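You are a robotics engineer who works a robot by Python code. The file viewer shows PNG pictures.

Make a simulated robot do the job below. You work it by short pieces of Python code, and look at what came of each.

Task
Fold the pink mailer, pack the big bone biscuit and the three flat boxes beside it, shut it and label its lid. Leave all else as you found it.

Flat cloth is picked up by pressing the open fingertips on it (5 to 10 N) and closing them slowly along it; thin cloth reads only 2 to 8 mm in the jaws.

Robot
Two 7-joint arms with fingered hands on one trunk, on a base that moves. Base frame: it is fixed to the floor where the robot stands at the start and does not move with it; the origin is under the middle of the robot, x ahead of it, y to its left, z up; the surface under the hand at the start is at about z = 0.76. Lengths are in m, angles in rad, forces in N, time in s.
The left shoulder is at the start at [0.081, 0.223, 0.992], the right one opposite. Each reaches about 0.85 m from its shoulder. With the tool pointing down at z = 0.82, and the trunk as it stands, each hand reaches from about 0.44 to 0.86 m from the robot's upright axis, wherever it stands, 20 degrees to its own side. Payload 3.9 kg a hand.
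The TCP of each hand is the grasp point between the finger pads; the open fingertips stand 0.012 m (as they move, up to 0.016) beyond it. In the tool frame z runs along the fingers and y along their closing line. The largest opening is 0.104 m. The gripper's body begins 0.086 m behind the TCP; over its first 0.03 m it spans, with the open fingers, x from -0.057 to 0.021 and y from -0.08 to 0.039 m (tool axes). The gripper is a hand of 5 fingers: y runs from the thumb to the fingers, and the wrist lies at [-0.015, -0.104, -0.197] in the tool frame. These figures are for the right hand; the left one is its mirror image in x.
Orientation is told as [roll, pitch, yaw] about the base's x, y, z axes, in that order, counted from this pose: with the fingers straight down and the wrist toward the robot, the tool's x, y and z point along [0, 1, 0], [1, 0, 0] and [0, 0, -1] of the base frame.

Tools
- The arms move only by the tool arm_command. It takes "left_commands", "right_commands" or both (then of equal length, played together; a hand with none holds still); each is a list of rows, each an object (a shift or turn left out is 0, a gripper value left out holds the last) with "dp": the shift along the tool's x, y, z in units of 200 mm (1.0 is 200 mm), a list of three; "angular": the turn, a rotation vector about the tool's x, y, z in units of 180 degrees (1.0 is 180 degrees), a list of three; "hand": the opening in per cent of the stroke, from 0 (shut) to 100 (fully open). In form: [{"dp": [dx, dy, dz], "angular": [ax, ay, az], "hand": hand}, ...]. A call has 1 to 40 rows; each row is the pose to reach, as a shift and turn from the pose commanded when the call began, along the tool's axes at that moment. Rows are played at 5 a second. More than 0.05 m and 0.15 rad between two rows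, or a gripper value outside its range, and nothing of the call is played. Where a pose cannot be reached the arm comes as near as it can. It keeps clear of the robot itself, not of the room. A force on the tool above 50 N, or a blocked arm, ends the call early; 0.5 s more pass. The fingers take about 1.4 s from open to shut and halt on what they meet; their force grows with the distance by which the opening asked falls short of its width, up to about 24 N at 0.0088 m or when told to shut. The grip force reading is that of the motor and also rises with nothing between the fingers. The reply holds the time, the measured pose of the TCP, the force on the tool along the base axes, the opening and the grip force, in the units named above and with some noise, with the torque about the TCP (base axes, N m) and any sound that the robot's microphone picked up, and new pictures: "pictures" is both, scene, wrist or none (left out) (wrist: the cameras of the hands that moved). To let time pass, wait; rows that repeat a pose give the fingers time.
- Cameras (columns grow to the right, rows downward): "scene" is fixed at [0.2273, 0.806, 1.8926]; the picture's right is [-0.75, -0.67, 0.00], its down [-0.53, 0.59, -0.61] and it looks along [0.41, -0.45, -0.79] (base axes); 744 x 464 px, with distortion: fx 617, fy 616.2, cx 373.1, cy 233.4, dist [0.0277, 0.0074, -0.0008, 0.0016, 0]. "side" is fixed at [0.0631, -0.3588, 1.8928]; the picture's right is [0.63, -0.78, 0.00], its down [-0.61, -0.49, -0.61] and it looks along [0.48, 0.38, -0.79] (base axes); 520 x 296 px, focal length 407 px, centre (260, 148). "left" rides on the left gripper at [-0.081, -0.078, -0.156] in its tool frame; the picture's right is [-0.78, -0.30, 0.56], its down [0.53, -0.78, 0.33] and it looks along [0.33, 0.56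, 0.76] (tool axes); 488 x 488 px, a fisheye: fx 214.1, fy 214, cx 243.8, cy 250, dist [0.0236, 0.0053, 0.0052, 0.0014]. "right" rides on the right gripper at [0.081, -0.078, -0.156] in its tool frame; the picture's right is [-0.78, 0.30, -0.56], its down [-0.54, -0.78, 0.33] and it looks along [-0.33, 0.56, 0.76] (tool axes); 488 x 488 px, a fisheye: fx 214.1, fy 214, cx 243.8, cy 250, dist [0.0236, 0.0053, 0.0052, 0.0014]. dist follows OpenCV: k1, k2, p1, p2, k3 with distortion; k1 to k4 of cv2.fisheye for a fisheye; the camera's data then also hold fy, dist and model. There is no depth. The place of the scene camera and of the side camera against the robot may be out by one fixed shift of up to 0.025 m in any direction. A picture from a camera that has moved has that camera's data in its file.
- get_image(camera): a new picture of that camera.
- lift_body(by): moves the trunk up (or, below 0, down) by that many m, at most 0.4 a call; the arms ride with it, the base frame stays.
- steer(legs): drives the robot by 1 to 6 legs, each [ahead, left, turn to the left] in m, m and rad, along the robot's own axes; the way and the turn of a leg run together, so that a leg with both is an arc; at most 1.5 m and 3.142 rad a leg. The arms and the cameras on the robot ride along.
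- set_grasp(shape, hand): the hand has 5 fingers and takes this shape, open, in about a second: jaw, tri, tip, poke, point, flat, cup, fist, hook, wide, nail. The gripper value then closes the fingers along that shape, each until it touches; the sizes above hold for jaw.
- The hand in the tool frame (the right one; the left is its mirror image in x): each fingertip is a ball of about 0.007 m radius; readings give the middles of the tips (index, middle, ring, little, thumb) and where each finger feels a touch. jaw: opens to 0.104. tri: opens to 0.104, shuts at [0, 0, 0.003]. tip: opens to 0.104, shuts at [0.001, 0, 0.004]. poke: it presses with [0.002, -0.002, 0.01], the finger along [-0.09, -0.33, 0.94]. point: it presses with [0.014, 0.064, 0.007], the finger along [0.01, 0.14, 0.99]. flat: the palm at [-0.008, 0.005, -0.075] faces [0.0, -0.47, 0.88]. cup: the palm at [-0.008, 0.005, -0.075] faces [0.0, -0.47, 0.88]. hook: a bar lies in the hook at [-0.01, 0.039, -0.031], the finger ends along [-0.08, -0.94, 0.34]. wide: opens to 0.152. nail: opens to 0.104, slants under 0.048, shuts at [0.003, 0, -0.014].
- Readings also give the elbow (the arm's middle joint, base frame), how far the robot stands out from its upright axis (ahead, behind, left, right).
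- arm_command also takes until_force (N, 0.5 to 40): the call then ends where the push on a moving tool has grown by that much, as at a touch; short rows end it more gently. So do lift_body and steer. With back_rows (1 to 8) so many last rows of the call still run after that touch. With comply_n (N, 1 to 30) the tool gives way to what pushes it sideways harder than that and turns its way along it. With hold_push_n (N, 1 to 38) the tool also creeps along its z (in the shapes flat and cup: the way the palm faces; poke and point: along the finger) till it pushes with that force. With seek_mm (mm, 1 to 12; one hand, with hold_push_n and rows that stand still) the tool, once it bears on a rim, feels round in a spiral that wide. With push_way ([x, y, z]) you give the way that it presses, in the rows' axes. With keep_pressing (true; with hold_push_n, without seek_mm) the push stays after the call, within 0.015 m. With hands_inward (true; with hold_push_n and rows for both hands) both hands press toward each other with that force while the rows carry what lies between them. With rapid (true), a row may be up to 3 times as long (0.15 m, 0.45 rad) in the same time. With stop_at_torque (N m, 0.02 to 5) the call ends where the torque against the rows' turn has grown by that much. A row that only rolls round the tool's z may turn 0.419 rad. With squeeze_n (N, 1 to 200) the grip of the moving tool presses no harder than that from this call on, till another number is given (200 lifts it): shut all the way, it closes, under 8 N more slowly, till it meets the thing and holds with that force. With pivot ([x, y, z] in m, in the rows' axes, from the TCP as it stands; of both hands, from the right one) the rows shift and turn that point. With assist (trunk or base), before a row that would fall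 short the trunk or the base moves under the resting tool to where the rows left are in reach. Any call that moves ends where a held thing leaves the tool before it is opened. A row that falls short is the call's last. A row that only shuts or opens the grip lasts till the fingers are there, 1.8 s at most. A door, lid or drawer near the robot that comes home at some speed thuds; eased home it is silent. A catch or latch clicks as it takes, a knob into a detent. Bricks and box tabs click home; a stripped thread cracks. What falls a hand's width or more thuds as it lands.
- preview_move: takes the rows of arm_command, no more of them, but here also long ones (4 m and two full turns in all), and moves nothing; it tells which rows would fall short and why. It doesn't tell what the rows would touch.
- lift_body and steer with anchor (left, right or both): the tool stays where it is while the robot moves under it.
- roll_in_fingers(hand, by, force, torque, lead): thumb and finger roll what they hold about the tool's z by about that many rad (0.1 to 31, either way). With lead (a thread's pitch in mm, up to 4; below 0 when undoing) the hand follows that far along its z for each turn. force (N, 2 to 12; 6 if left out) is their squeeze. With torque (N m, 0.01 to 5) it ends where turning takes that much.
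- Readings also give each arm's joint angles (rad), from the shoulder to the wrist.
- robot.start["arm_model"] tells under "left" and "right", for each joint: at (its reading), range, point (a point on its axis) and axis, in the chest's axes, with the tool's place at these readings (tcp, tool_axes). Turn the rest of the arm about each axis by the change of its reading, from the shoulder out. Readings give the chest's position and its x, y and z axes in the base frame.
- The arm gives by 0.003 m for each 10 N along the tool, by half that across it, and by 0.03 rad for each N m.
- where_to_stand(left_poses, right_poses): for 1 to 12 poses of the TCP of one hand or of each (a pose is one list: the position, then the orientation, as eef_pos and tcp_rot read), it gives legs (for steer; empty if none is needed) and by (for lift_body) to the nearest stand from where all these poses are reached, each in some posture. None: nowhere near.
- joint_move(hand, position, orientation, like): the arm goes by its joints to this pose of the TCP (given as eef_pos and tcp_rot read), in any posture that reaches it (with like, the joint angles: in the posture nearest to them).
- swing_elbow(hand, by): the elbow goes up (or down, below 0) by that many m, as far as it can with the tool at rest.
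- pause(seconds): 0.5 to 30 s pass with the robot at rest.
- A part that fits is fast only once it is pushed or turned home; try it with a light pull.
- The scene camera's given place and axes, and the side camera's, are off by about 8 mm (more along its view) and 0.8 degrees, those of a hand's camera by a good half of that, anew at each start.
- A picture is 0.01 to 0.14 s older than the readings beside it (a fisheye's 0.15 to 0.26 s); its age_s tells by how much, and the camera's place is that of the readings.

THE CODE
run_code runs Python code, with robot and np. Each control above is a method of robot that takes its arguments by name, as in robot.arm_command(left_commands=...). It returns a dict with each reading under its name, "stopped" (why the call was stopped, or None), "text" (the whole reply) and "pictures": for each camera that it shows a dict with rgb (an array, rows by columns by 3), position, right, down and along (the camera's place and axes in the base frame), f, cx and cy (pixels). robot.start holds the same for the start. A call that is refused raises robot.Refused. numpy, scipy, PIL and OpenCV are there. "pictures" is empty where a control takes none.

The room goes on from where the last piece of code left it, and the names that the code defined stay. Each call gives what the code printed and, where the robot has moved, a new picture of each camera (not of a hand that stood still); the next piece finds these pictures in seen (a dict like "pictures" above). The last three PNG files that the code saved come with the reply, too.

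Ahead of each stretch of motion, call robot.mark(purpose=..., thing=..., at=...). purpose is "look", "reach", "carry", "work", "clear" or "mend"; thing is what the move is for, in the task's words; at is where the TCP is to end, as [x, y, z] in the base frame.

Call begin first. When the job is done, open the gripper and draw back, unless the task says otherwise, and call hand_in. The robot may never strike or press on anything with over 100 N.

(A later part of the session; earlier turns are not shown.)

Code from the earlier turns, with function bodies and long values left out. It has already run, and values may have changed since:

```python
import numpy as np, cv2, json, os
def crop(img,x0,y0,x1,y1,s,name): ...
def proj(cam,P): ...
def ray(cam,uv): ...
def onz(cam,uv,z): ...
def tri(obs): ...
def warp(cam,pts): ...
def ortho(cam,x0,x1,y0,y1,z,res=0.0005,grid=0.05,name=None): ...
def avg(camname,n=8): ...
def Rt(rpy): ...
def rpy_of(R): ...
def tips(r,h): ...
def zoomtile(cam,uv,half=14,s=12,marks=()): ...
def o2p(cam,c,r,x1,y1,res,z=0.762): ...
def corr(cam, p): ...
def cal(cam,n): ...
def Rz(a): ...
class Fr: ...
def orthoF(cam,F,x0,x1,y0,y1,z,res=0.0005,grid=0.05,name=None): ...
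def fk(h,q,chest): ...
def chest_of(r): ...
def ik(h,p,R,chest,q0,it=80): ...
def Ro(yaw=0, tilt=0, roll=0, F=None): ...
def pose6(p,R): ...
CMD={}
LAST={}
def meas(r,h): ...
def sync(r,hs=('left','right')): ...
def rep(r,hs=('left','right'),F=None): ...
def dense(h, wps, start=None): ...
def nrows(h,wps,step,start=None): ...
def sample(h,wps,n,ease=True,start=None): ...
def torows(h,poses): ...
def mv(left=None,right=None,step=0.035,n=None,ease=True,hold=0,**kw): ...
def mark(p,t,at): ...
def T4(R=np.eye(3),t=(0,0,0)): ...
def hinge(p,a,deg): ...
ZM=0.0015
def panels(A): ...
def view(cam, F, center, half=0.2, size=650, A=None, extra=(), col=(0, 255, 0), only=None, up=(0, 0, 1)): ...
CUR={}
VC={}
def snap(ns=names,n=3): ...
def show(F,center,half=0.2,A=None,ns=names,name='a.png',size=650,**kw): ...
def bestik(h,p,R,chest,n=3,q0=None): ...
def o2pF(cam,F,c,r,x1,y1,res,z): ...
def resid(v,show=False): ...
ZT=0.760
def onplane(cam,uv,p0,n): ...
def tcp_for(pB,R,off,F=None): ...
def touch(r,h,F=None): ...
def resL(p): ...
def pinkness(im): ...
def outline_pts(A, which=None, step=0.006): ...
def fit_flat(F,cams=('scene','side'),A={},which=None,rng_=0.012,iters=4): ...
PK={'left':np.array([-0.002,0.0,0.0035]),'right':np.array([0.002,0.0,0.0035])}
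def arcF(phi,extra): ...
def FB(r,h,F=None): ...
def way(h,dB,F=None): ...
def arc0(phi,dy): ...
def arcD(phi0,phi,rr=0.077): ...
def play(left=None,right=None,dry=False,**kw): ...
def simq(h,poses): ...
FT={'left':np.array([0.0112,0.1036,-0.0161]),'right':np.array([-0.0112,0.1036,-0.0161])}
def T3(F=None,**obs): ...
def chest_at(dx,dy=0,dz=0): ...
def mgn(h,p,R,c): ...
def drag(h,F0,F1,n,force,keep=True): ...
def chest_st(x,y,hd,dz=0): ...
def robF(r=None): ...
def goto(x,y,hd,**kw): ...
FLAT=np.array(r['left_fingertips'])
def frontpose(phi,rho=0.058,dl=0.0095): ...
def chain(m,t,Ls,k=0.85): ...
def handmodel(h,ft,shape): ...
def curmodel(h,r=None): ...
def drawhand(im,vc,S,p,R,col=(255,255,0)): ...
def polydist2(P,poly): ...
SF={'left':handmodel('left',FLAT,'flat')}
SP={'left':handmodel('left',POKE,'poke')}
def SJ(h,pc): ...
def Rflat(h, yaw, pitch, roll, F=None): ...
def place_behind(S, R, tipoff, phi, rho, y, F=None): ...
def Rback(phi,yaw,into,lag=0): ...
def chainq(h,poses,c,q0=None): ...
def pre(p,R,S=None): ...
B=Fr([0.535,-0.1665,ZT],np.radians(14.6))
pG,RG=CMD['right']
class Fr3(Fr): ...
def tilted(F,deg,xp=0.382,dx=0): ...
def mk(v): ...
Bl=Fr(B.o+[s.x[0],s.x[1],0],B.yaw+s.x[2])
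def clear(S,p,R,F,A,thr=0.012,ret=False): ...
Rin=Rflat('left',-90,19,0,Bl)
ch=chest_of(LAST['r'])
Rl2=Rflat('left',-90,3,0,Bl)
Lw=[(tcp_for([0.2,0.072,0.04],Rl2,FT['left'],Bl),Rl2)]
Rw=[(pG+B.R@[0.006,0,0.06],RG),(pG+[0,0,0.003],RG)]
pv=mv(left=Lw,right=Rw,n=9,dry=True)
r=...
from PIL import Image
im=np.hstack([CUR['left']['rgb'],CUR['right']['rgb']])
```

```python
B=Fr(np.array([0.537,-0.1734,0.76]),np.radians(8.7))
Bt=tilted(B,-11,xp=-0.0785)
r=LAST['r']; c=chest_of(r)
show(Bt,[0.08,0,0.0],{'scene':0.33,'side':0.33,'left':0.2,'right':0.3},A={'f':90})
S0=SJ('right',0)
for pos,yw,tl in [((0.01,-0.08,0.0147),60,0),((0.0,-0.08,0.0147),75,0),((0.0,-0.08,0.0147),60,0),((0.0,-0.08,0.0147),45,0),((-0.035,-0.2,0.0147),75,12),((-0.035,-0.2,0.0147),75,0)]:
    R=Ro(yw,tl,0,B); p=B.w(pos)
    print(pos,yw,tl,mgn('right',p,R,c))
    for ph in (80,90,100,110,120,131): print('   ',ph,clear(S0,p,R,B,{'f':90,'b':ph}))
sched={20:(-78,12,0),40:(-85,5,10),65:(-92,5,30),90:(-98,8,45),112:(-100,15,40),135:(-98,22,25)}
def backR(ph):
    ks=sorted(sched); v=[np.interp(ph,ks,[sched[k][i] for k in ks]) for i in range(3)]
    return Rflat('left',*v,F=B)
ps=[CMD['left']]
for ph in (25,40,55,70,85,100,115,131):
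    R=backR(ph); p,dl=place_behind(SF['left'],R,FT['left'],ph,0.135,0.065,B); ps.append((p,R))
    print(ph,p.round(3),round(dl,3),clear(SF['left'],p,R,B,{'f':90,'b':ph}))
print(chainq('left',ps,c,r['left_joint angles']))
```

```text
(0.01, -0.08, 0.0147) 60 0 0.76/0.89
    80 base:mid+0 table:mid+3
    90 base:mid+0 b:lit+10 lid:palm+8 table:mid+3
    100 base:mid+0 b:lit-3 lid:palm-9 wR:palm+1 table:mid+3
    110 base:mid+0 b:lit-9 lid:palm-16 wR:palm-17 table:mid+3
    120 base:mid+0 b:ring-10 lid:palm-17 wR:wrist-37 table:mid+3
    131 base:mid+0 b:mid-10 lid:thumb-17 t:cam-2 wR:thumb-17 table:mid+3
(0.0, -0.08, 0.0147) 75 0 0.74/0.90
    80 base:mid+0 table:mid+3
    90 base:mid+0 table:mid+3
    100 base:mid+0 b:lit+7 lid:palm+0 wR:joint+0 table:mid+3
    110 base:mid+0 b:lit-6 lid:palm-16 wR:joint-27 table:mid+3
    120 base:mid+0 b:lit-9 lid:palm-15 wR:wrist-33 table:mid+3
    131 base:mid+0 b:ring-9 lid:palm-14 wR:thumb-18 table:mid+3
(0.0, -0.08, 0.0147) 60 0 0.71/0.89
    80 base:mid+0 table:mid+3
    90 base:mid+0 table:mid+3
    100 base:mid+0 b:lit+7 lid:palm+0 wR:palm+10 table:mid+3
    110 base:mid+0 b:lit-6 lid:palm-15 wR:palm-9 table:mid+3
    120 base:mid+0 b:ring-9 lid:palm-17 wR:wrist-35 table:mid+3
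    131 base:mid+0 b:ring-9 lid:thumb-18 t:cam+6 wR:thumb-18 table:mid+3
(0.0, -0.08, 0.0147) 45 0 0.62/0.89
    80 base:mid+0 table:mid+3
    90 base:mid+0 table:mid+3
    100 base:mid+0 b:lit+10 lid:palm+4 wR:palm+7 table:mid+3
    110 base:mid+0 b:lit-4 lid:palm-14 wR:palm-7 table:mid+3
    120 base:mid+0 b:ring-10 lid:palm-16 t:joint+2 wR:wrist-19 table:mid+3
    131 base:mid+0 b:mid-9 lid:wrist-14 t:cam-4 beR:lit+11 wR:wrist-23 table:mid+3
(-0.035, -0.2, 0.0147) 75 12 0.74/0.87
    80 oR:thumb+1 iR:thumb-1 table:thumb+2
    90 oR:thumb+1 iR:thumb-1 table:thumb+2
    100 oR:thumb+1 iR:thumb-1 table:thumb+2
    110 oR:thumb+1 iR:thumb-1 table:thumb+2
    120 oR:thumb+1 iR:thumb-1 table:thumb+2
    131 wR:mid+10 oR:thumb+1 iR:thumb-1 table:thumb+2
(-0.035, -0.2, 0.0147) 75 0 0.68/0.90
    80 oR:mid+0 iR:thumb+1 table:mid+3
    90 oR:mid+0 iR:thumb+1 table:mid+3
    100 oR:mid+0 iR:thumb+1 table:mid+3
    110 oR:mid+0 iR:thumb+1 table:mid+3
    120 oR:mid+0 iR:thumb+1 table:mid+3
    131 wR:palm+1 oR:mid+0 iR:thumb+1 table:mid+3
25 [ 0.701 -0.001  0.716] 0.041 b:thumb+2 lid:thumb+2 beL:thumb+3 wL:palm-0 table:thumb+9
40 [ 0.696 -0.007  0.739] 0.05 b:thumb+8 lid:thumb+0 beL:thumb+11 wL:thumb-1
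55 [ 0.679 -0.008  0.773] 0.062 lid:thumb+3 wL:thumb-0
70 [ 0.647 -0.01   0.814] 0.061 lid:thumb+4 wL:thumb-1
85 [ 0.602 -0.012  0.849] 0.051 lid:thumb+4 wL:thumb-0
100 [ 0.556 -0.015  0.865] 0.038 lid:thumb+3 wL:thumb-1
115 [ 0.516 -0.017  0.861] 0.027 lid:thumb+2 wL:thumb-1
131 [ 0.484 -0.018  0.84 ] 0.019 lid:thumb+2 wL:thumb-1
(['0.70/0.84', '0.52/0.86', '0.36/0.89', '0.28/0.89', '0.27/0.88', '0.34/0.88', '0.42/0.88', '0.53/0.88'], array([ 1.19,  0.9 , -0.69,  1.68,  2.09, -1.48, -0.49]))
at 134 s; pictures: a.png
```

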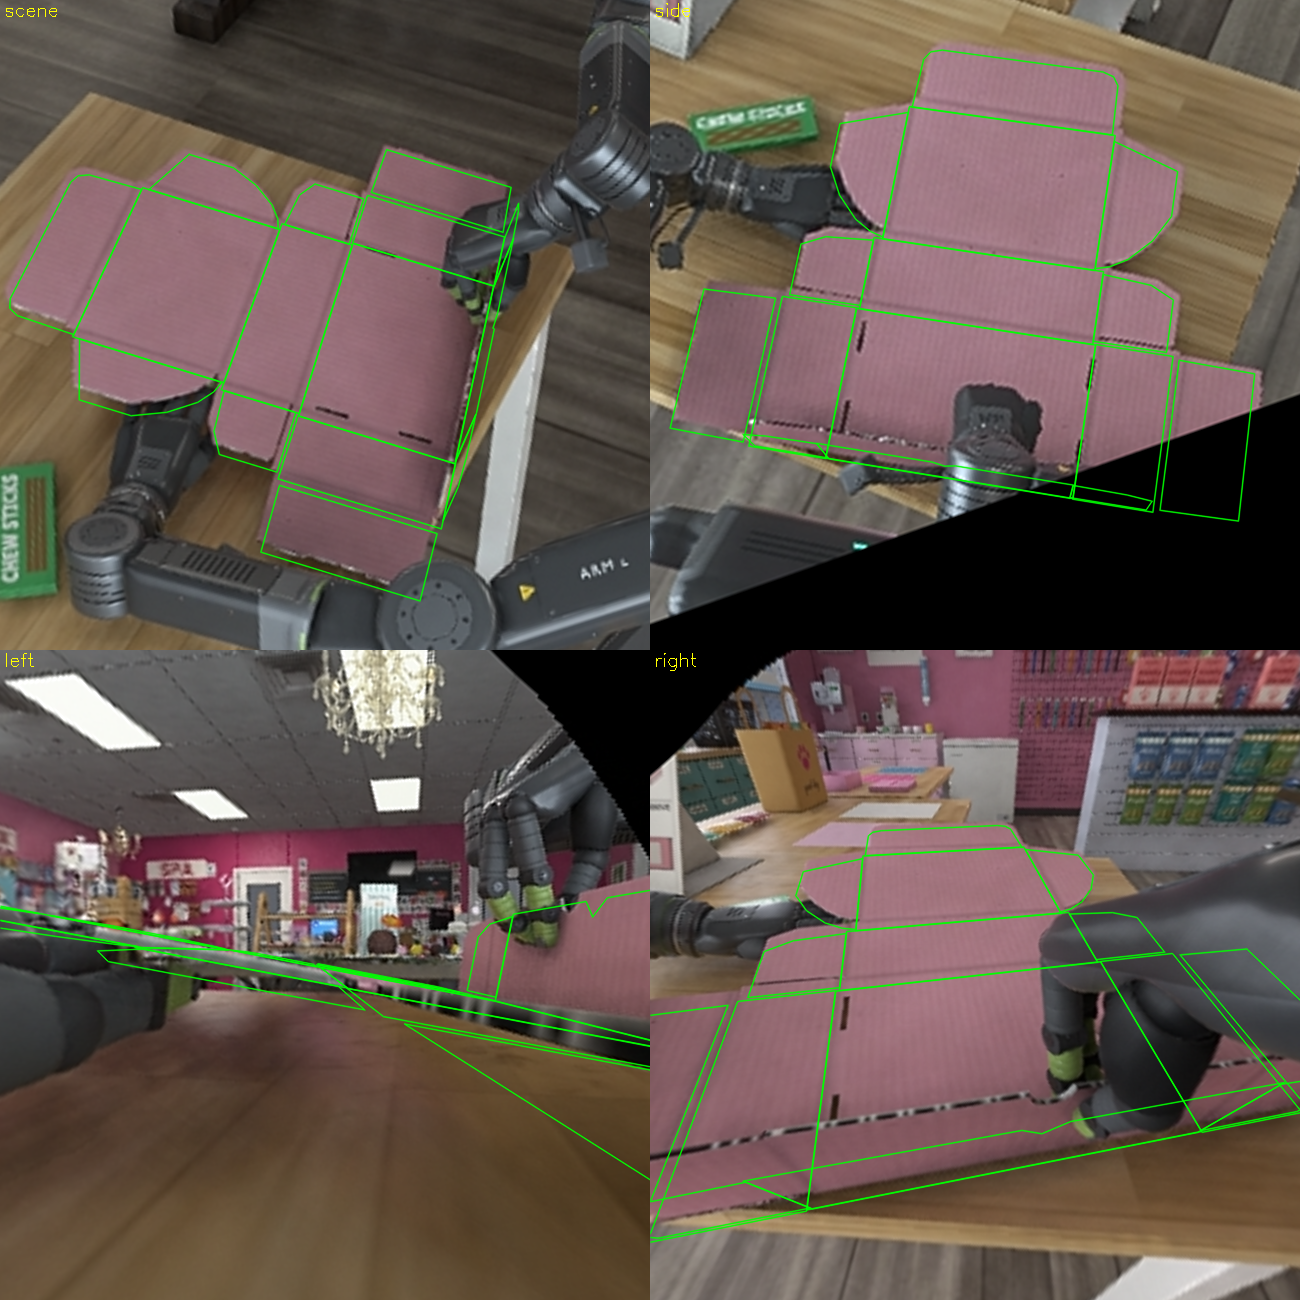

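```python
pH=B.w([0.0,-0.08,0.021]); RH=Ro(62,0,0,B)
mark('reach','pink mailer base (hold it down)',pH)
p0,R0_=CMD['right']
rows=[(p0,R0_,25)]+sample('right',[(p0+[0,0,0.042],R0_,25),(B.w([-0.03,-0.05,0.098]),Ro(28,0,0,B),0),(B.w([-0.003,-0.077,0.062]),Ro(56,0,0,B),0),(B.w([0,-0.08,0.036]),RH,0),(pH,RH,0)],13)
for w in rows: print(B.l(w[0]).round(3),w[2],clear(SJ('right',w[2] or 0),w[0],w[1],Bt,{'f':90}))
play(right=rows,dry=True)
```

```text
[-0.076 -0.026  0.061] 25 f:thumb-2
[-0.076 -0.026  0.085] 25 f:thumb-4
[-0.076 -0.026  0.103] 0 
[-0.068 -0.03   0.102] 0 
[-0.054 -0.037  0.101] 0 
[-0.038 -0.045  0.1  ] 0 
[-0.028 -0.051  0.097] 0 
[-0.021 -0.057  0.094] 0 
[-0.015 -0.063  0.088] 0 
[-0.01  -0.069  0.08 ] 0 
[-0.006 -0.074  0.071] 0 
[-0.002 -0.078  0.057] 0 
[-0.    -0.08   0.034] 0 base:mid+2
[-0.    -0.08   0.021] 0 base:mid-9 table:mid+10
PREVIEW 14 rows: every row is in reach
right fingertips at the last pose, as now bent (base frame): [[0.545, -0.249, 0.776], [0.561, -0.255, 0.778], [0.577, -0.263, 0.779], [0.59, -0.268, 0.793], [0.547, -0.263, 0.777]]
at 134 s; pictures: scene, side
```

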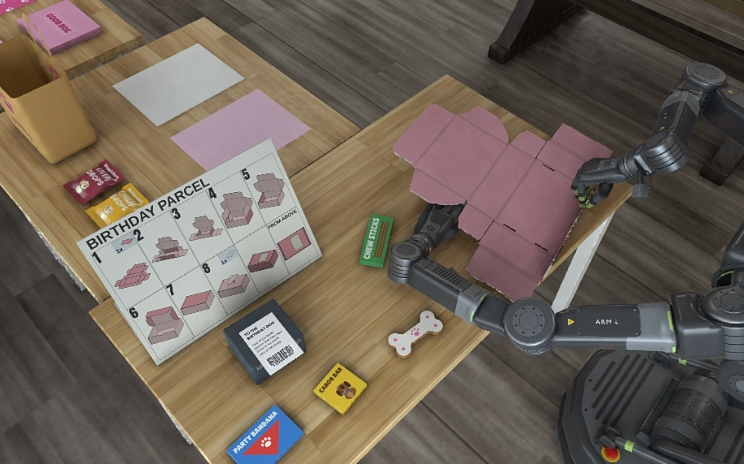

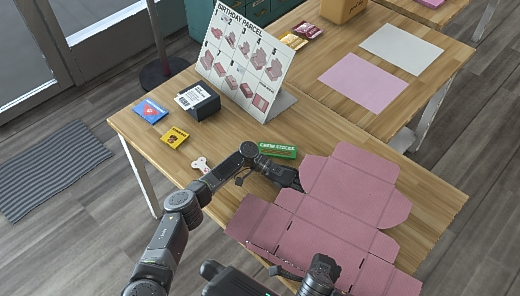

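```python
rows=[(p0,R0_,35),(p0+[0,0,0.022],R0_,35),(p0+[0.002,0,0.042],R0_,35)]+sample('right',[(B.w([-0.03,-0.05,0.098]),Ro(28,0,0,B),0),(B.w([-0.003,-0.077,0.062]),Ro(58,0,0,B),0),(B.w([0,-0.08,0.046]),RH,0)],9,False,start=(p0+[0.002,0,0.042],R0_))+[(B.w([0,-0.08,z]),RH,0) for z in (0.033,0.024,0.017)]
r=play(right=rows,F=B)
print(FB(r,'right'),touch(r,'right'),touch(r,'left'))
mark('work','pink mailer base (hold it down)',B.w([0,-0.08,0.0147]))
r=play(right=[CMD['right']]*2,hold_push_n=20,keep_pressing=True,F=B)
print(FB(r,'right'),touch(r,'right'),FB(r,'left'),touch(r,'left'))
snap()
show(B,[0.08,0,0.0],{'scene':0.33,'side':0.33,'left':0.2,'right':0.3},A={'f':90,'b':24})
```

```text
t 139.2 stopped: None
  left w [0.6895 0.0057 0.722 ] ('B', array([ 0.1778,  0.154 , -0.038 ])) rpy [  0.3 -34.4 -80.1] F [0.8, 0.9, -4.2] M [0.08, -0.06, 0.0] gap 0.0002 gf 0.2 q [1.389, 0.565, -1.065, 0.641, 2.416, -1.351, -1.656]
  right w [ 0.5518 -0.2537  0.7812] ('B', array([ 0.0025, -0.0816,  0.0212])) rpy [-0.3 -0.7 70.7] F [1.2, 1.5, 10.3] M [0.09, 0.0, 0.0] gap 0.0 gf 23.7 q [1.574, 0.684, -1.276, 1.799, 1.511, -1.091, -0.176]
   left_touch : [[-0.0113, 0.0699, -0.0564], [0.0065, 0.0787, -0.0593], None, None, [-0.045, 0.0614, -0.0484]]
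   right joints allow a turn about the tool's z of : [2.967, -2.793]
[ 1.41  1.3  10.3 ] None [[0.1668, 0.1279, 0.048], [0.1847, 0.1227, 0.0554], None, None, [0.1331, 0.1296, 0.0364]]
t 140.3 stopped: None
  left w [0.6896 0.0053 0.7221] ('B', array([ 0.1779,  0.1536, -0.0379])) rpy [  0.7 -34.3 -80.3] F [-0.1, -0.4, -6.4] M [0.16, -0.19, 0.01] gap 0.0964 gf 0.0 q [1.388, 0.565, -1.065, 0.642, 2.414, -1.349, -1.66]
  right w [ 0.5525 -0.2534  0.7802] ('B', array([ 0.0032, -0.0814,  0.0202])) rpy [-0.3 -1.  70.7] F [1.6, 1.2, 15.2] M [0.1, 0.03, 0.0] gap 0.0 gf 24.5 q [1.567, 0.684, -1.276, 1.798, 1.51, -1.086, -0.18]
   left_mean force : [-0.33, 0.16, -5.49]
   left_touch : [[-0.0149, 0.0722, -0.0606], None, None, None, [-0.0476, 0.0625, -0.0478]]
   right_mean force : [1.19, 1.29, 14.13]
   right_still pressing with : 20
   right joints allow a turn about the tool's z of : [2.967, -2.793]
[ 1.37  1.1  14.13] None [-0.3   0.21 -5.49] [[0.1626, 0.1277, 0.0527], None, None, None, [0.1301, 0.1277, 0.0363]]
at 140 s; pictures: scene, right, side, a.png
```

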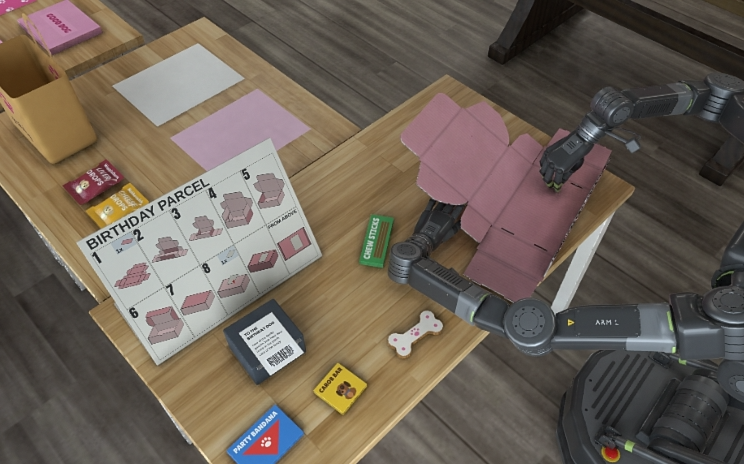

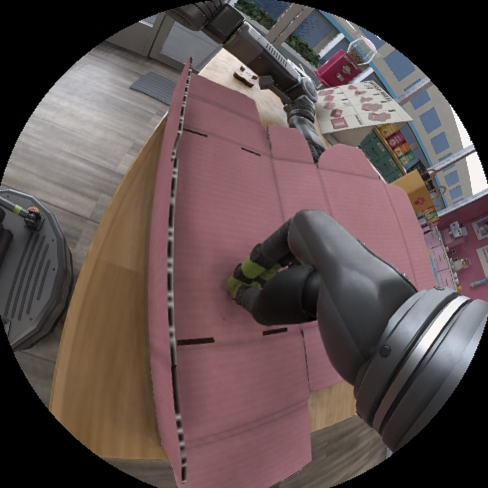

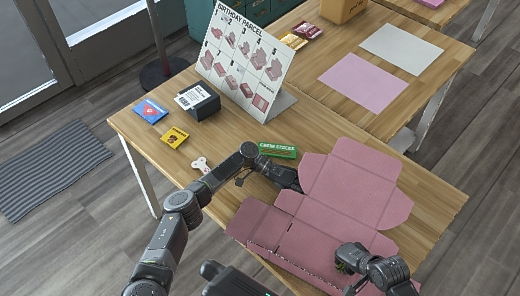

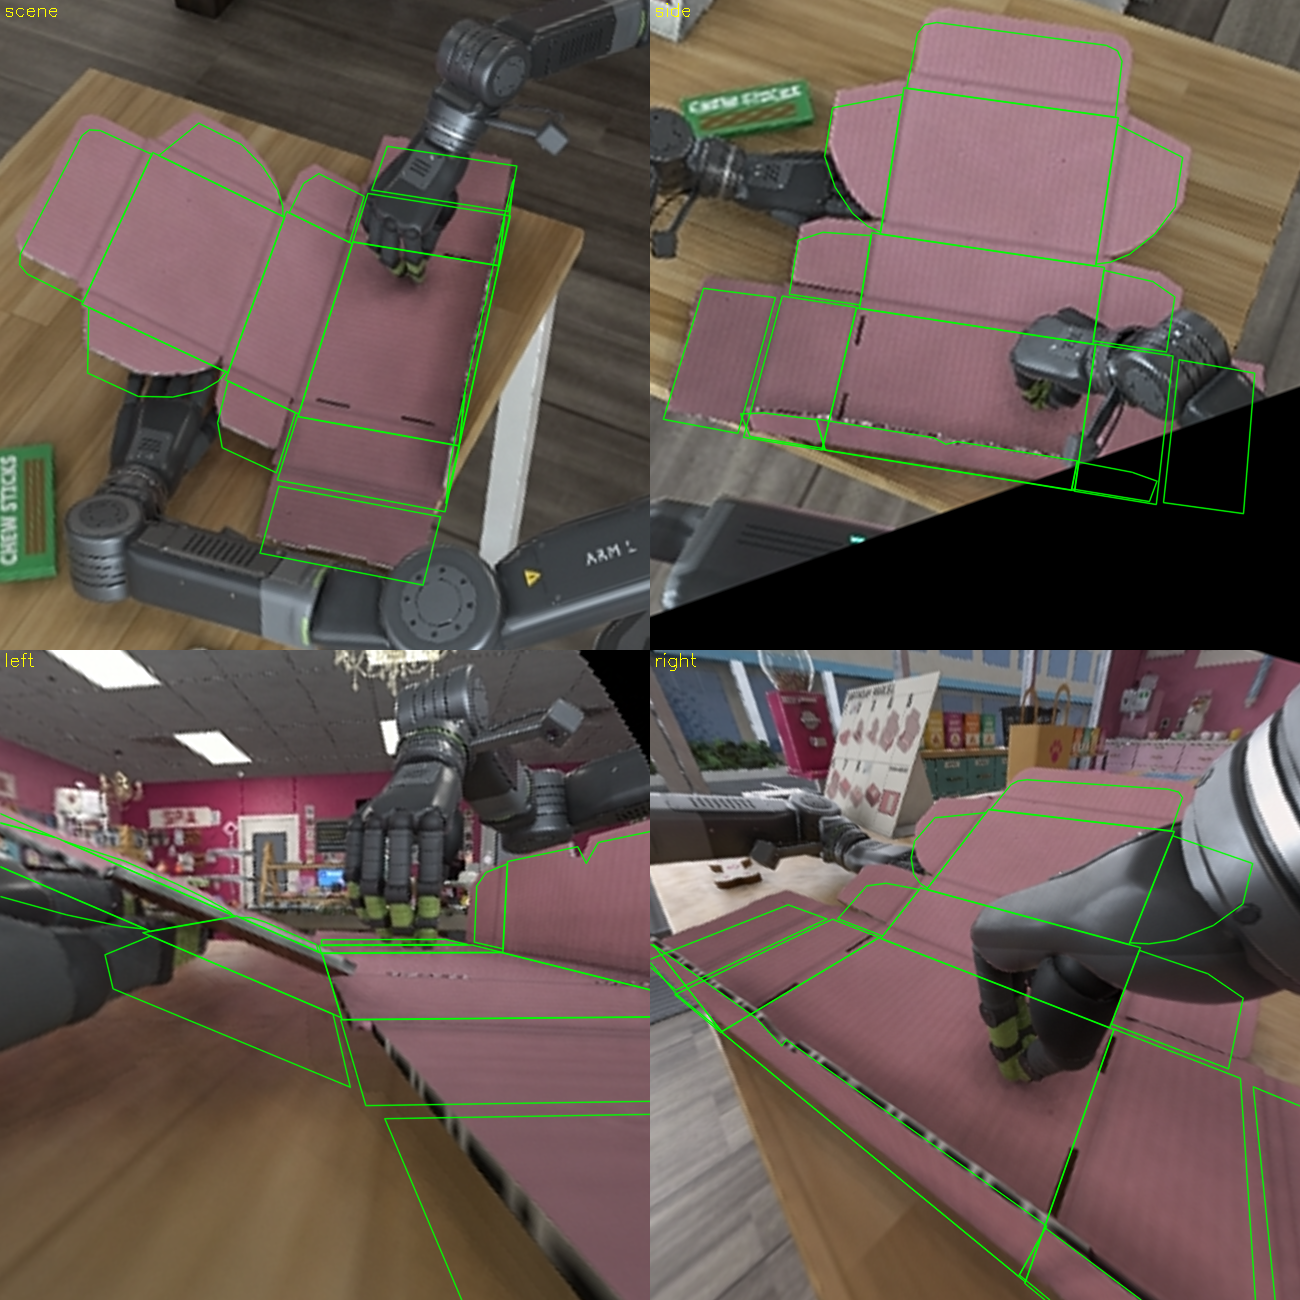

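```python
r=LAST['r']; c=chest_of(r)
for rho,y in ((0.135,0.065),(0.15,0.045),(0.16,0.04)):
    ps=[CMD['left']]
    for ph in (32,40,55,70,85,100,115,131):
        R=backR(ph); p,dl=place_behind(SF['left'],R,FT['left'],ph,rho,y,B); ps.append((p,R))
        o=clear(SF['left'],p,R,B,{'f':90,'b':ph},ret=True); k=min(('b','lid','wL','beL'),key=lambda k:o[k][0])
        print(rho,ph,p.round(3),round(dl,3),k,o[k][1],o[k][2].round(3),'table',round(o['table'][0],3),o['table'][1], 'wrist',(p+R@[0.015,-0.104,-0.197]).round(3))
    print(chainq('left',ps,c,r['left_joint angles']))
```

```text
0.135 32 [ 0.7   -0.004  0.727] 0.045 wL thumb [ 0.165  0.113 -0.008] table 0.016 wrist wrist [0.67  0.184 0.844]
0.135 40 [ 0.696 -0.007  0.739] 0.05 wL thumb [ 0.172  0.116 -0.007] table 0.021 wrist wrist [0.68  0.189 0.845]
0.135 55 [ 0.679 -0.008  0.773] 0.062 wL thumb [ 0.196  0.119 -0.008] table 0.047 wrist wrist [0.694 0.192 0.87 ]
0.135 70 [ 0.647 -0.01   0.814] 0.061 wL thumb [ 0.223  0.121 -0.007] table 0.074 lit wrist [0.691 0.19  0.902]
0.135 85 [ 0.602 -0.012  0.849] 0.051 wL thumb [ 0.245  0.122 -0.008] table 0.095 lit wrist [0.669 0.184 0.933]
0.135 100 [ 0.556 -0.015  0.865] 0.038 wL thumb [ 0.259  0.12  -0.007] table 0.106 lit wrist [0.631 0.173 0.96 ]
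0.135 115 [ 0.516 -0.017  0.861] 0.027 wL thumb [ 0.266  0.119 -0.007] table 0.106 lit wrist [0.588 0.16  0.977]
0.135 131 [ 0.484 -0.018  0.84 ] 0.019 wL thumb [ 0.269  0.118 -0.008] table 0.096 lit wrist [0.539 0.145 0.981]
(['0.63/0.85', '0.52/0.86', '0.36/0.89', '0.28/0.89', '0.28/0.88', '0.34/0.88', '0.42/0.88', '0.53/0.88'], array([ 1.19,  0.9 , -0.69,  1.68,  2.09, -1.48, -0.49]))
0.15 32 [ 0.716 -0.021  0.734] 0.046 wL palm [ 0.206  0.172 -0.014] table 0.023 wrist wrist [0.686 0.167 0.851]
0.15 40 [ 0.71  -0.025  0.749] 0.05 lid thumb [ 0.187  0.096 -0.007] table 0.031 wrist wrist [0.694 0.171 0.855]
0.15 55 [ 0.69  -0.027  0.785] 0.062 lid thumb [ 0.211  0.099 -0.008] table 0.06 wrist wrist [0.706 0.174 0.882]
0.15 70 [ 0.655 -0.029  0.828] 0.061 lid thumb [ 0.238  0.101 -0.007] table 0.089 lit wrist [0.699 0.171 0.916]
0.15 85 [ 0.606 -0.032  0.864] 0.051 lid thumb [ 0.26   0.102 -0.008] table 0.11 lit wrist [0.673 0.164 0.948]
0.15 100 [ 0.557 -0.035  0.879] 0.038 lid thumb [ 0.274  0.1   -0.007] table 0.121 lit wrist [0.631 0.153 0.975]
0.15 115 [ 0.513 -0.038  0.874] 0.027 lid thumb [ 0.281  0.099 -0.007] table 0.12 lit wrist [0.585 0.139 0.991]
0.15 131 [ 0.477 -0.04   0.851] 0.019 lid thumb [ 0.284  0.098 -0.008] table 0.108 lit wrist [0.532 0.124 0.993]
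(['0.57/0.86', '0.44/0.88', '0.29/0.91', '0.29/0.90', '0.29/0.89', '0.36/0.88', '0.44/0.88', '0.55/0.88'], array([ 1.2 ,  0.87, -0.68,  1.74,  2.06, -1.46, -0.41]))
0.16 32 [ 0.725 -0.025  0.738] 0.047 wL palm [ 0.216  0.177 -0.014] table 0.027 wrist wrist [0.695 0.163 0.855]
0.16 40 [ 0.719 -0.029  0.755] 0.05 lid thumb [ 0.197  0.091 -0.007] table 0.037 wrist wrist [0.703 0.167 0.861]
0.16 55 [ 0.697 -0.031  0.793] 0.062 lid thumb [ 0.221  0.094 -0.008] table 0.068 wrist wrist [0.712 0.17  0.891]
0.16 70 [ 0.659 -0.033  0.837] 0.061 lid thumb [ 0.248  0.096 -0.007] table 0.098 lit wrist [0.703 0.167 0.926]
0.16 85 [ 0.608 -0.036  0.874] 0.051 lid thumb [ 0.27   0.097 -0.008] table 0.12 lit wrist [0.674 0.159 0.958]
0.16 100 [ 0.556 -0.04   0.889] 0.038 lid thumb [ 0.284  0.095 -0.007] table 0.131 lit wrist [0.63  0.147 0.985]
0.16 115 [ 0.509 -0.043  0.883] 0.027 lid thumb [ 0.291  0.094 -0.007] table 0.129 lit wrist [0.581 0.133 1.   ]
0.16 131 [ 0.471 -0.046  0.858] 0.019 lid thumb [ 0.294  0.093 -0.008] table 0.115 lit wrist [0.526 0.118 1.   ]
(['0.46/0.88', '0.31/0.90', '0.09/0.94', '0.28/0.90', '0.29/0.89', '0.36/0.88', '0.44/0.88', '0.55/0.88'], array([ 1.21,  0.87, -0.67,  1.77,  2.06, -1.45, -0.38]))
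at 140 s; pictures: none, as the robot has not moved
```

```python
def backpose(ph,y=0.05):
    R=backR(ph); rho=np.interp(ph,[30,40,55,70,85,100,131],[0.15,0.15,0.145,0.13,0.115,0.105,0.10])
    p,dl=place_behind(SF['left'],R,FT['left'],ph,rho,y,B); return (p,R)
ps=[backpose(ph) for ph in (32,38,45,52,59,66,72,78,83,86)]
rows=sample('left',[ps[0]],3,False)+ps[1:]
mark('work','pink mailer back wall',ps[-1][0])
r=play(left=rows+[rows[-1]]*2,F=B)
print(FB(r,'right'),FB(r,'left'),touch(r,'left'))
snap()
show(B,[0.03,0,0.05],{'scene':0.33,'side':0.33,'left':0.2,'right':0.2},A={'f':90,'b':86})
```

```text
t 144.4 stopped: None
  left w [ 0.5978 -0.0276  0.8289] ('B', array([0.0822, 0.1349, 0.0689])) rpy [-45.9 -19.8 -61.8] F [-0.3, -0.8, -6.8] M [0.05, 0.23, 0.21] gap 0.0964 gf 0.1 q [1.501, 0.667, -1.147, 0.939, 2.48, -1.527, -0.742]
  right w [ 0.5512 -0.2543  0.7774] ('B', array([ 0.0018, -0.0821,  0.0174])) rpy [-0.3 -0.6 70.6] F [1.2, -0.1, 12.5] M [0.09, 0.06, -0.01] gap 0.0 gf 23.9 q [1.557, 0.682, -1.274, 1.796, 1.501, -1.089, -0.18]
   left_mean force : [0.57, 0.58, -4.47]
   left_touch : [[-0.0167, 0.0952, -0.0221], None, None, None, [-0.0189, 0.0123, -0.0773]]
   right_mean force : [-0.08, -0.36, 10.49]
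   right_still pressing with : 20
   left joints allow a turn about the tool's z of : [0.524, -2.793]
[-0.13 -0.34 10.49] [ 0.65  0.49 -4.47] [[0.113, 0.0606, 0.1269], None, None, None, [0.1183, 0.1597, 0.1365]]
at 145 s; pictures: scene, right, left, side, a.png
```

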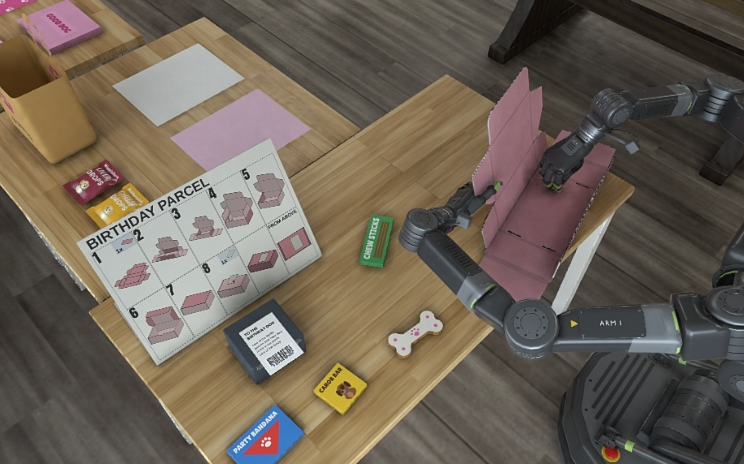

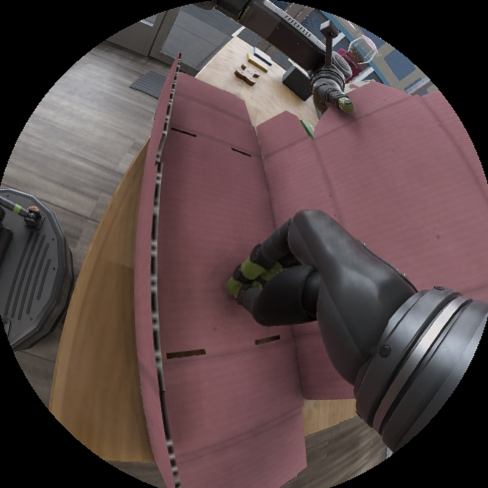

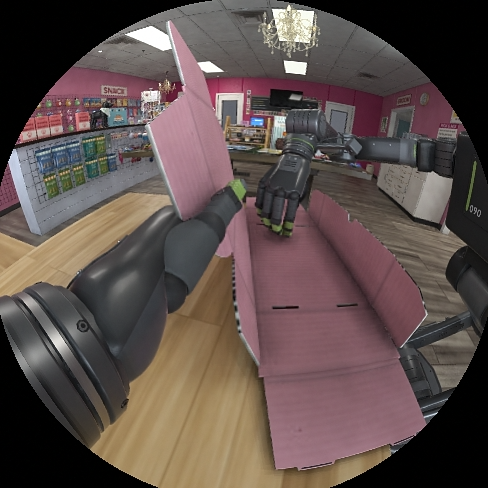

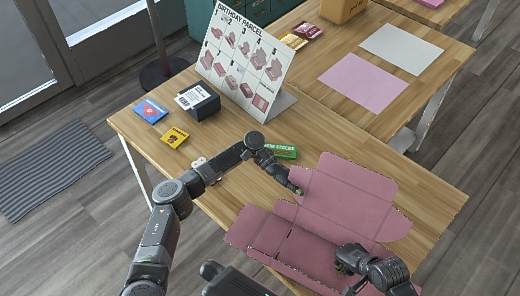

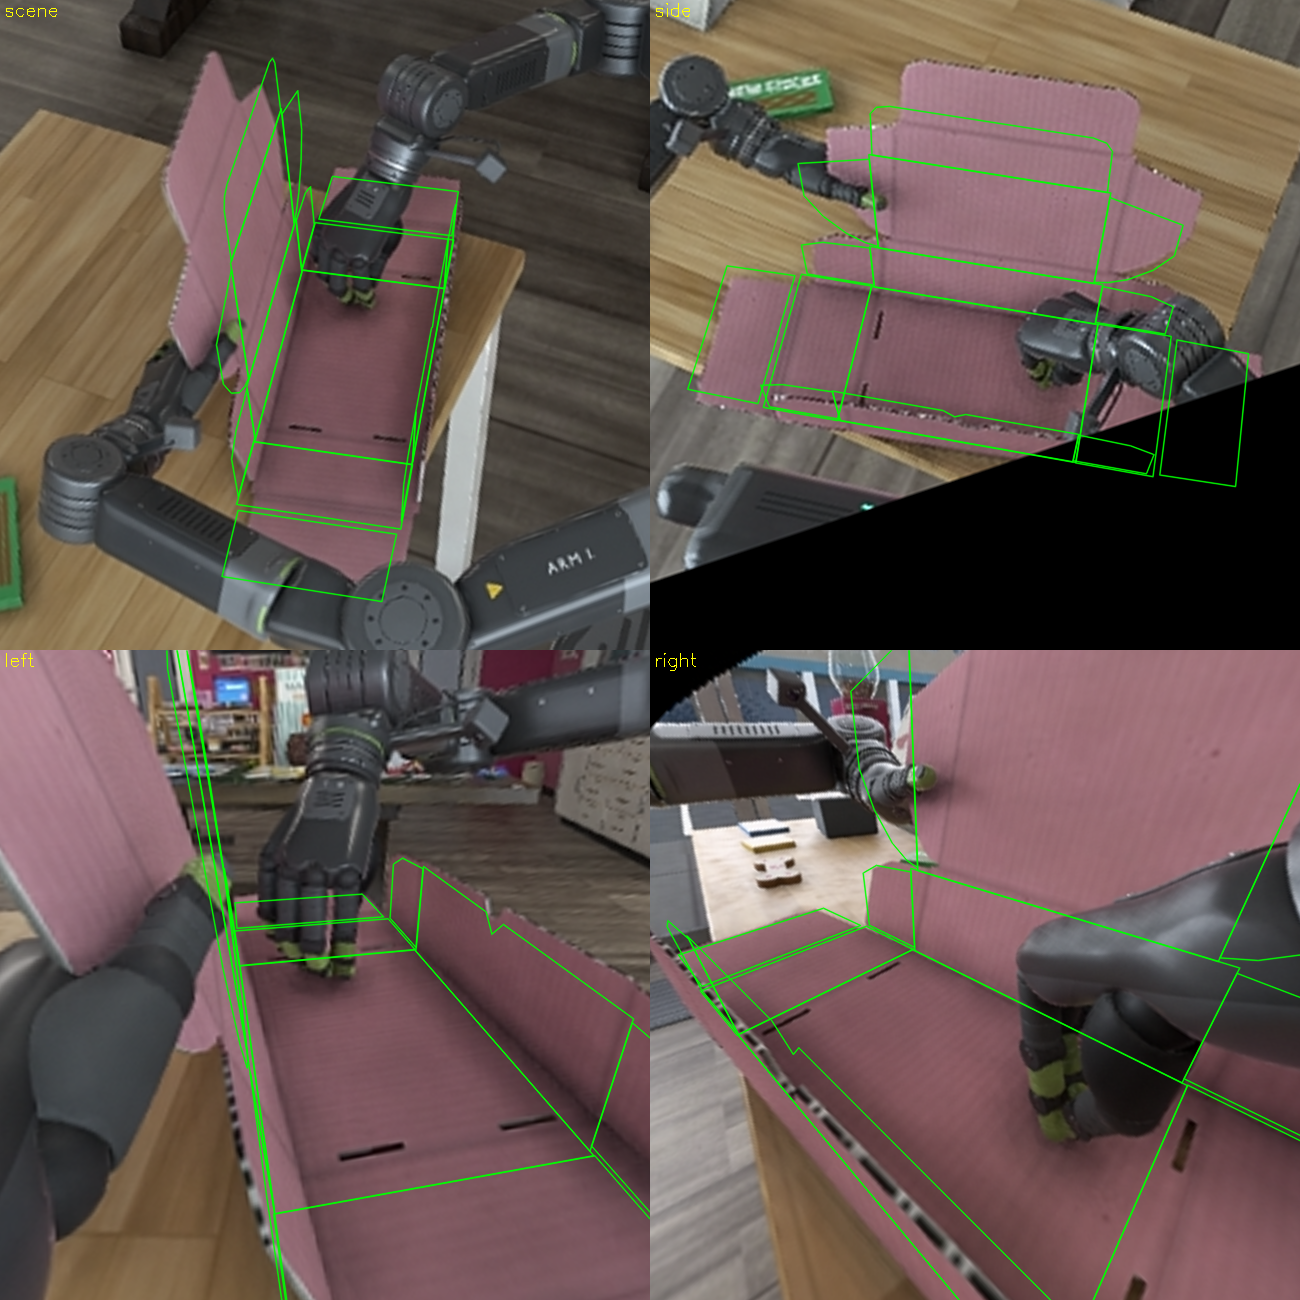

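```python
print(LAST['r']['text'][-900:])
def PX(k,uv): return (uv[0]-(650 if k in('side','right') else 0),uv[1]-(650 if k in('left','right') else 0))
def ONZ(k,uv,z=0.0027,F=None):
    vc=VC[k]; u,v=PX(k,uv); d=vc['along']+vc['right']*(u-vc['cx'])/vc['f']+vc['down']*(v-vc['cy'])/vc['f']; o=vc['position']
    p=o+d*(ZT+z-o[2])/d[2]; return (F or B).l(p).round(4)
for k,uv in [('left',(340,1157)),('left',(403,1146)),('left',(500,1127)),('left',(555,1119)),('scene',(290,427)),('scene',(321,430)),('scene',(374,436)),('scene',(407,439)),('scene',(402,276)),('scene',(432,279)),('right',(869,977)),('right',(899,963)),('right',(764,1033)),('right',(808,1011)),('right',(1191,1122)),('right',(1179,1170)),('side',(880,311)),('side',(877,338))]:
    print(k,uv,ONZ(k,uv))
print(T3(B,left=(340,1157),right=(899,963)),T3(B,left=(555,1119),right=(764,1033)))
```

```text
362, 0.2136, 0.9158]
right_eef_pos: [0.5512, -0.2543, 0.7774]
right_tcp_rot: [-0.005, -0.011, 1.232]
right_contact_force: [1.2, -0.1, 12.5]
right_mean force: [-0.08, -0.36, 10.49]
right_still pressing with: 20
right_moment: [0.09, 0.06, -0.01]
right_finger_gap: 0.0
right_finger_force: 23.9
right_shape: jaw
right_fingertips: [[0.0053, 0.0024, 0.0049], [-0.011, 0.004, 0.003], [-0.0276, 0.0033, -0.0008], [-0.0437, 0.0047, -0.0129], [-0.0021, -0.0003, 0.0007]]
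right_joint angles: [1.557, 0.682, -1.274, 1.796, 1.501, -1.089, -0.18]
right_elbow: [0.3651, -0.6117, 0.9276]
left joints allow a turn about the tool's z of: [0.524, -2.793]
trunk travel left (down, up): [-0.125, 0.267]
robot x, y, heading: [0.0242, -0.1998, 0.001]
stands out: [0.686, 0.439, 0.486, 0.487]
chest position: [0.072, -0.1995, 1.0003]
chest axes: [[0.9678, 0.0043, -0.2518], [-0.0046, 1.0, -0.0007], [0.2518, 0.0018, 0.9678]]
left (340, 1157) [0.0436 0.0994 0.0027]
left (403, 1146) [0.0113 0.099  0.0027]
left (500, 1127) [-0.0425  0.0971  0.0027]
left (555, 1119) [-0.0739  0.0978  0.0027]
scene (290, 427) [0.047  0.0997 0.0027]
scene (321, 430) [0.016  0.0979 0.0027]
scene (374, 436) [-0.037   0.0959  0.0027]
scene (407, 439) [-0.0697  0.0937  0.0027]
scene (402, 276) [-0.0312 -0.1318  0.0027]
scene (432, 279) [-0.0641 -0.1332  0.0027]
right (869, 977) [0.0216 0.1123 0.0027]
right (899, 963) [0.0527 0.1109 0.0027]
right (764, 1033) [-0.0662  0.1089  0.0027]
right (808, 1011) [-0.0347  0.1085  0.0027]
right (1191, 1122) [ 0.0529 -0.131   0.0027]
right (1179, 1170) [ 0.0221 -0.1333  0.0027]
side (880, 311) [0.0502 0.1068 0.0027]
side (877, 338) [0.0186 0.1029 0.0027]
[0.046  0.1035 0.0083] [array([-2.8, -1. ]), array([-1.5,  0.6])]
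[-0.0682  0.1026  0.0081] [array([-2.3,  0.2]), array([-1.9,  0. ])]
[0.046  0.1035 0.0083] [-0.0682  0.1026  0.0081]
at 145 s; pictures: none, as the robot has not moved
```

```python
B=Fr(B.w([-0.008,-0.015,0]),B.yaw+np.radians(1.4)); print(B.o,np.degrees(B.yaw))
r=LAST['r']; c=chest_of(r); p,R=meas(r,'left')
for ph in (68,70,72): print(ph,clear(curmodel('left'),p,R,B,{'f':90,'b':ph}))
IDX=FLAT[0]
def idxpose(ph,yaw,pitch,roll,rho,y,F=None):
    F=F or B; a=np.radians(ph); u=np.array([np.cos(a),0,np.sin(a)]); nrm=np.array([np.sin(a),0,-np.cos(a)])
    R=Rflat('left',yaw,pitch,roll,F); return tcp_for(np.array([0.0785,y,ZM])+rho*u+0.0089*nrm,R,IDX,F),R
S=SF['left']; Sno=S[np.linalg.norm(S[:,:3]-IDX,axis=1)>0.02]
def score(ph,v):
    p,R=idxpose(ph,*v); o=clear(Sno,p,R,B,{'f':90,'b':ph},ret=True)
    return min(min(x[0] for k,x in o.items() if k!='lid'),o['lid'][0]+0.004),o
import itertools,time
t0=time.time()
for ph in (45,60,75,90,110,131):
    res=[]
    for v in itertools.product((-115,-105,-95),(8,20,32),(0,15,30,45),(0.105,0.125),(0.085,)):
        s,o=score(ph,v); res.append((s,v))
    res.sort(key=lambda x:-x[0]); print(ph)
    for s,v in res[:6]: print('   ',round(s,4),v,mgn('left',*idxpose(ph,*v),c))
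print(time.time()-t0)
```

```text
[ 0.5314 -0.1894  0.76  ] 10.1
68 lid:idx-8 wL:palm-5
70 lid:idx-4 wL:thumb-9
72 lid:idx+1 wL:thumb-13
45
    0.0001 (-95, 8, 30, 0.105, 0.085) 0.35/0.87
    -0.0 (-95, 8, 45, 0.105, 0.085) 0.30/0.87
    -0.0001 (-95, 8, 15, 0.105, 0.085) 0.41/0.87
    -0.0021 (-95, 8, 0, 0.105, 0.085) 0.48/0.87
    -0.0028 (-95, 8, 45, 0.125, 0.085) 0.26/0.89
    -0.0029 (-95, 8, 30, 0.125, 0.085) 0.31/0.89
60
    0.0014 (-95, 8, 15, 0.105, 0.085) 0.46/0.86
    0.0014 (-95, 8, 30, 0.105, 0.085) 0.40/0.86
    0.0012 (-95, 8, 45, 0.105, 0.085) 0.36/0.85
    -0.0005 (-95, 8, 45, 0.125, 0.085) 0.33/0.87
    -0.001 (-95, 8, 0, 0.105, 0.085) 0.51/0.86
    -0.0025 (-95, 8, 30, 0.125, 0.085) 0.38/0.87
75
    0.0006 (-95, 8, 30, 0.105, 0.085) 0.45/0.85
    0.0005 (-95, 8, 15, 0.105, 0.085) 0.50/0.85
    0.0001 (-95, 8, 45, 0.105, 0.085) 0.40/0.84
    -0.0005 (-95, 8, 0, 0.105, 0.085) 0.55/0.85
    -0.0022 (-95, 20, 15, 0.105, 0.085) 0.50/0.89
    -0.0025 (-95, 8, 45, 0.125, 0.085) 0.39/0.85
90
    -0.0012 (-95, 8, 0, 0.105, 0.085) 0.59/0.84
    -0.0015 (-95, 8, 15, 0.105, 0.085) 0.54/0.84
    -0.0024 (-95, 8, 30, 0.105, 0.085) 0.49/0.84
    -0.0039 (-95, 8, 45, 0.105, 0.085) 0.45/0.83
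    -0.0057 (-95, 8, 30, 0.125, 0.085) 0.48/0.84
    -0.0058 (-95, 8, 45, 0.125, 0.085) 0.44/0.84
110
    0.0023 (-115, 20, 45, 0.105, 0.085) 0.23/0.92
    0.0023 (-115, 20, 45, 0.125, 0.085) 0.23/0.92
    0.002 (-115, 32, 45, 0.105, 0.085) 0.27/0.96
    0.002 (-115, 32, 45, 0.125, 0.085) 0.26/0.97
    0.0016 (-115, 8, 45, 0.105, 0.085) 0.18/0.88
    0.0016 (-115, 8, 45, 0.125, 0.085) 0.19/0.88
131
    0.0081 (-115, 32, 30, 0.125, 0.085) 0.37/0.94
    0.0073 (-115, 20, 30, 0.125, 0.085) 0.35/0.90
    0.0069 (-115, 32, 15, 0.125, 0.085) 0.41/0.94
    0.0069 (-115, 32, 15, 0.105, 0.085) 0.41/0.94
    0.0051 (-105, 32, 30, 0.125, 0.085) 0.47/0.92
    0.0051 (-105, 32, 30, 0.105, 0.085) 0.47/0.92
5.635594606399536
at 145 s; pictures: none, as the robot has not moved
```

```python
from scipy.optimize import minimize
def side_of(ph,pt): a=np.radians(ph); return (B.l(pt)-[0.0785,0,ZM])@np.array([np.sin(a),0,-np.cos(a)])
def opt(ph,v0):
    lo=np.array([-112,-3,-15,0.088,0.07]); hi=np.array([-78,30,50,0.13,0.097]); sc=np.array([10,10,15,0.015,0.01])
    def f(x):
        v=np.clip(v0+x*sc,lo,hi); s,o=score(ph,v); p,R=idxpose(ph,*v)
        return -min(s,0.008)*1000+0.15*np.sum(x**2)+max(0,side_of(ph,p+R@FLAT[4])+0.008)*1000
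    x=minimize(f,np.zeros(5),method='Nelder-Mead',options=dict(maxfev=250,initial_simplex=np.vstack([np.zeros(5),np.eye(5)*0.7]))).x
    return np.clip(v0+x*sc,lo,hi)
v=np.array([-92,6,30,0.10,0.09]); VS={}
for ph in (45,60,75,90,105,118,131):
    v=opt(ph,v); VS[ph]=v; p,R=idxpose(ph,*v)
    print(ph,v.round(3),clear(Sno,p,R,B,{'f':90,'b':ph}),mgn('left',p,R,c),'thumb side',round(side_of(ph,p+R@FLAT[4]),3))
```

```text
45 [-105.282    2.101   36.537    0.088    0.097] b:idx+11 lid:idx+8 beL:thumb+6 wL:idx+5 table:wrist+5 X22 thumb side -0.011
60 [-102.273    1.929   32.807    0.088    0.097] b:idx+9 lid:idx+8 beL:thumb+5 wL:thumb+5 0.20/0.87 thumb side -0.012
75 [-101.02     4.06    21.129    0.088    0.097] b:idx+9 lid:idx+8 beL:thumb+5 wL:thumb+5 0.35/0.85 thumb side -0.013
90 [-99.449   5.105  10.935   0.088   0.097] b:idx+9 lid:idx+8 beL:thumb+5 wL:thumb+5 0.46/0.84 thumb side -0.013
105 [-97.711   8.1    -6.016   0.088   0.097] b:idx+9 lid:idx+8 beL:thumb+5 wL:idx+5 0.59/0.83 thumb side -0.013
118 [-96.056   8.37  -15.      0.088   0.097] b:idx+8 lid:idx+8 beL:thumb+5 wL:idx+5 0.69/0.82 thumb side -0.013
131 [-95.841   5.993 -15.      0.088   0.097] b:idx+7 lid:idx+7 beL:thumb+4 wL:thumb+4 0.72/0.80 thumb side -0.014
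at 145 s; pictures: none, as the robot has not moved
```

```python
mark('work','pink mailer base (hold it down)',B.w([0.01,-0.067,0.0147]))
r=play(right=[CMD['right']]*4,hold_push_n=22,keep_pressing=True,F=B,quiet=True)
print(B.l(meas(r,'right')[0]).round(4),FB(r,'right'),FB(r,'left'),touch(r,'left'))
def gap(ph):
    v=np.array([np.interp(ph,[45,60,75,90],x) for x in ([-96,-98,-99,-99],[8,5,4,5],[30,30,25,15])]+[0.089,0.099]); return idxpose(ph,*v)
for ph in (45,60,75,85,93): 
    p,R=gap(ph); print(ph,clear(Sno,p,R,B,{'f':90,'b':ph}),mgn('left',p,R,c))
p,R=meas(r,'right')
for ph in (90,93,96): print(ph,clear(curmodel('right'),p,R,B,{'f':90,'b':ph}))
```

```text
[ 0.0095 -0.0665  0.0149] [ 0.22 -0.18 21.18] [-0.8  -0.27 -5.  ] [[0.1208, 0.0737, 0.1261], None, None, None, [0.1315, 0.173, 0.1363]]
45 b:idx+8 lid:idx+6 beL:thumb+6 wL:idx+0 0.34/0.86
60 b:idx+9 lid:idx+8 beL:thumb+7 wL:idx+3 0.33/0.86
75 b:idx+9 lid:idx+8 beL:thumb+8 wL:idx+4 0.37/0.85
85 b:idx+9 lid:idx+9 beL:thumb+8 wL:idx+4 0.42/0.84
93 b:idx+9 lid:idx+9 beL:thumb+9 wL:thumb+4 0.45/0.83
90 base:idx+1 b:lit+11 lid:palm+9 table:idx+4
93 base:idx+1 b:lit+7 lid:palm+4 table:idx+4
96 base:idx+1 b:lit+3 lid:palm-1 table:idx+4
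at 146 s; pictures: scene, left, side
```

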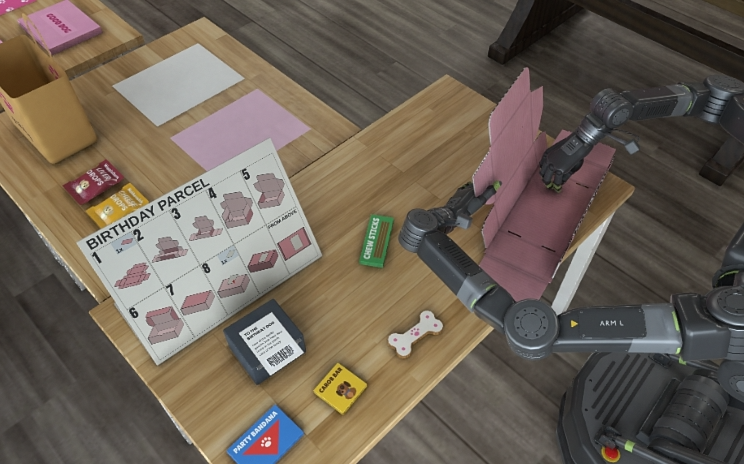

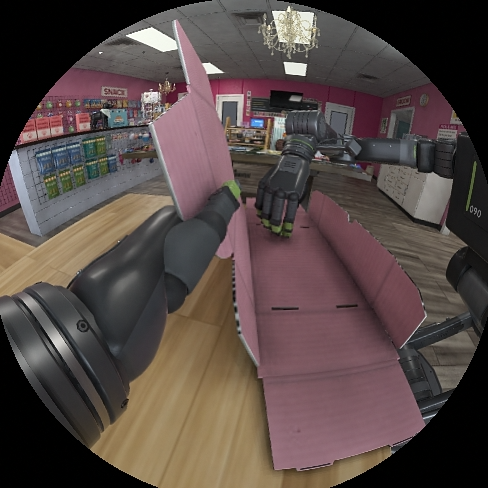

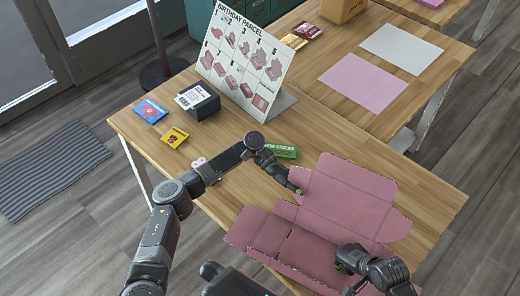

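```python
mark('work','pink mailer back wall',gap(92)[0])
r=mv(left=[gap(75),gap(85),gap(92)],n=8,hold=2,F=B)
print(FB(r,'right'),FB(r,'left'),touch(r,'left'))
snap()
show(B,[0.03,0,0.05],{'scene':0.3,'side':0.3,'left':0.2,'right':0.2},A={'f':90,'b':92})
```

```text
t 148.8 stopped: None
  left w [ 0.5855 -0.0091  0.7795] ('B', array([0.0849, 0.168 , 0.0195])) rpy [-17.8 -31.3 -77.9] F [2.7, -0.4, 1.7] M [-0.01, 0.16, 0.14] gap 0.0962 gf 0.0 q [1.353, 0.806, -1.082, 1.159, 2.443, -1.361, -1.222]
  right w [ 0.5518 -0.2524  0.7742] ('B', array([ 0.0091, -0.0656,  0.0142])) rpy [-0.2 -1.  70.6] F [0.9, 0.2, 21.8] M [0.13, 0.14, 0.0] gap 0.0 gf 23.9 q [1.548, 0.681, -1.272, 1.789, 1.497, -1.079, -0.187]
   left_mean force : [2.75, -0.39, 1.11]
   left_touch : [[-0.0163, 0.0952, -0.022], None, None, None, None]
   right_mean force : [0.78, -0.28, 21.61]
   right_still pressing with : 22
   left joints allow a turn about the tool's z of : [0.873, -4.014]
[ 0.72 -0.41 21.61] [ 2.64 -0.87  1.11] [[0.0785, 0.0999, 0.0911], None, None, None, None]
at 149 s; pictures: scene, left, side, a.png
```

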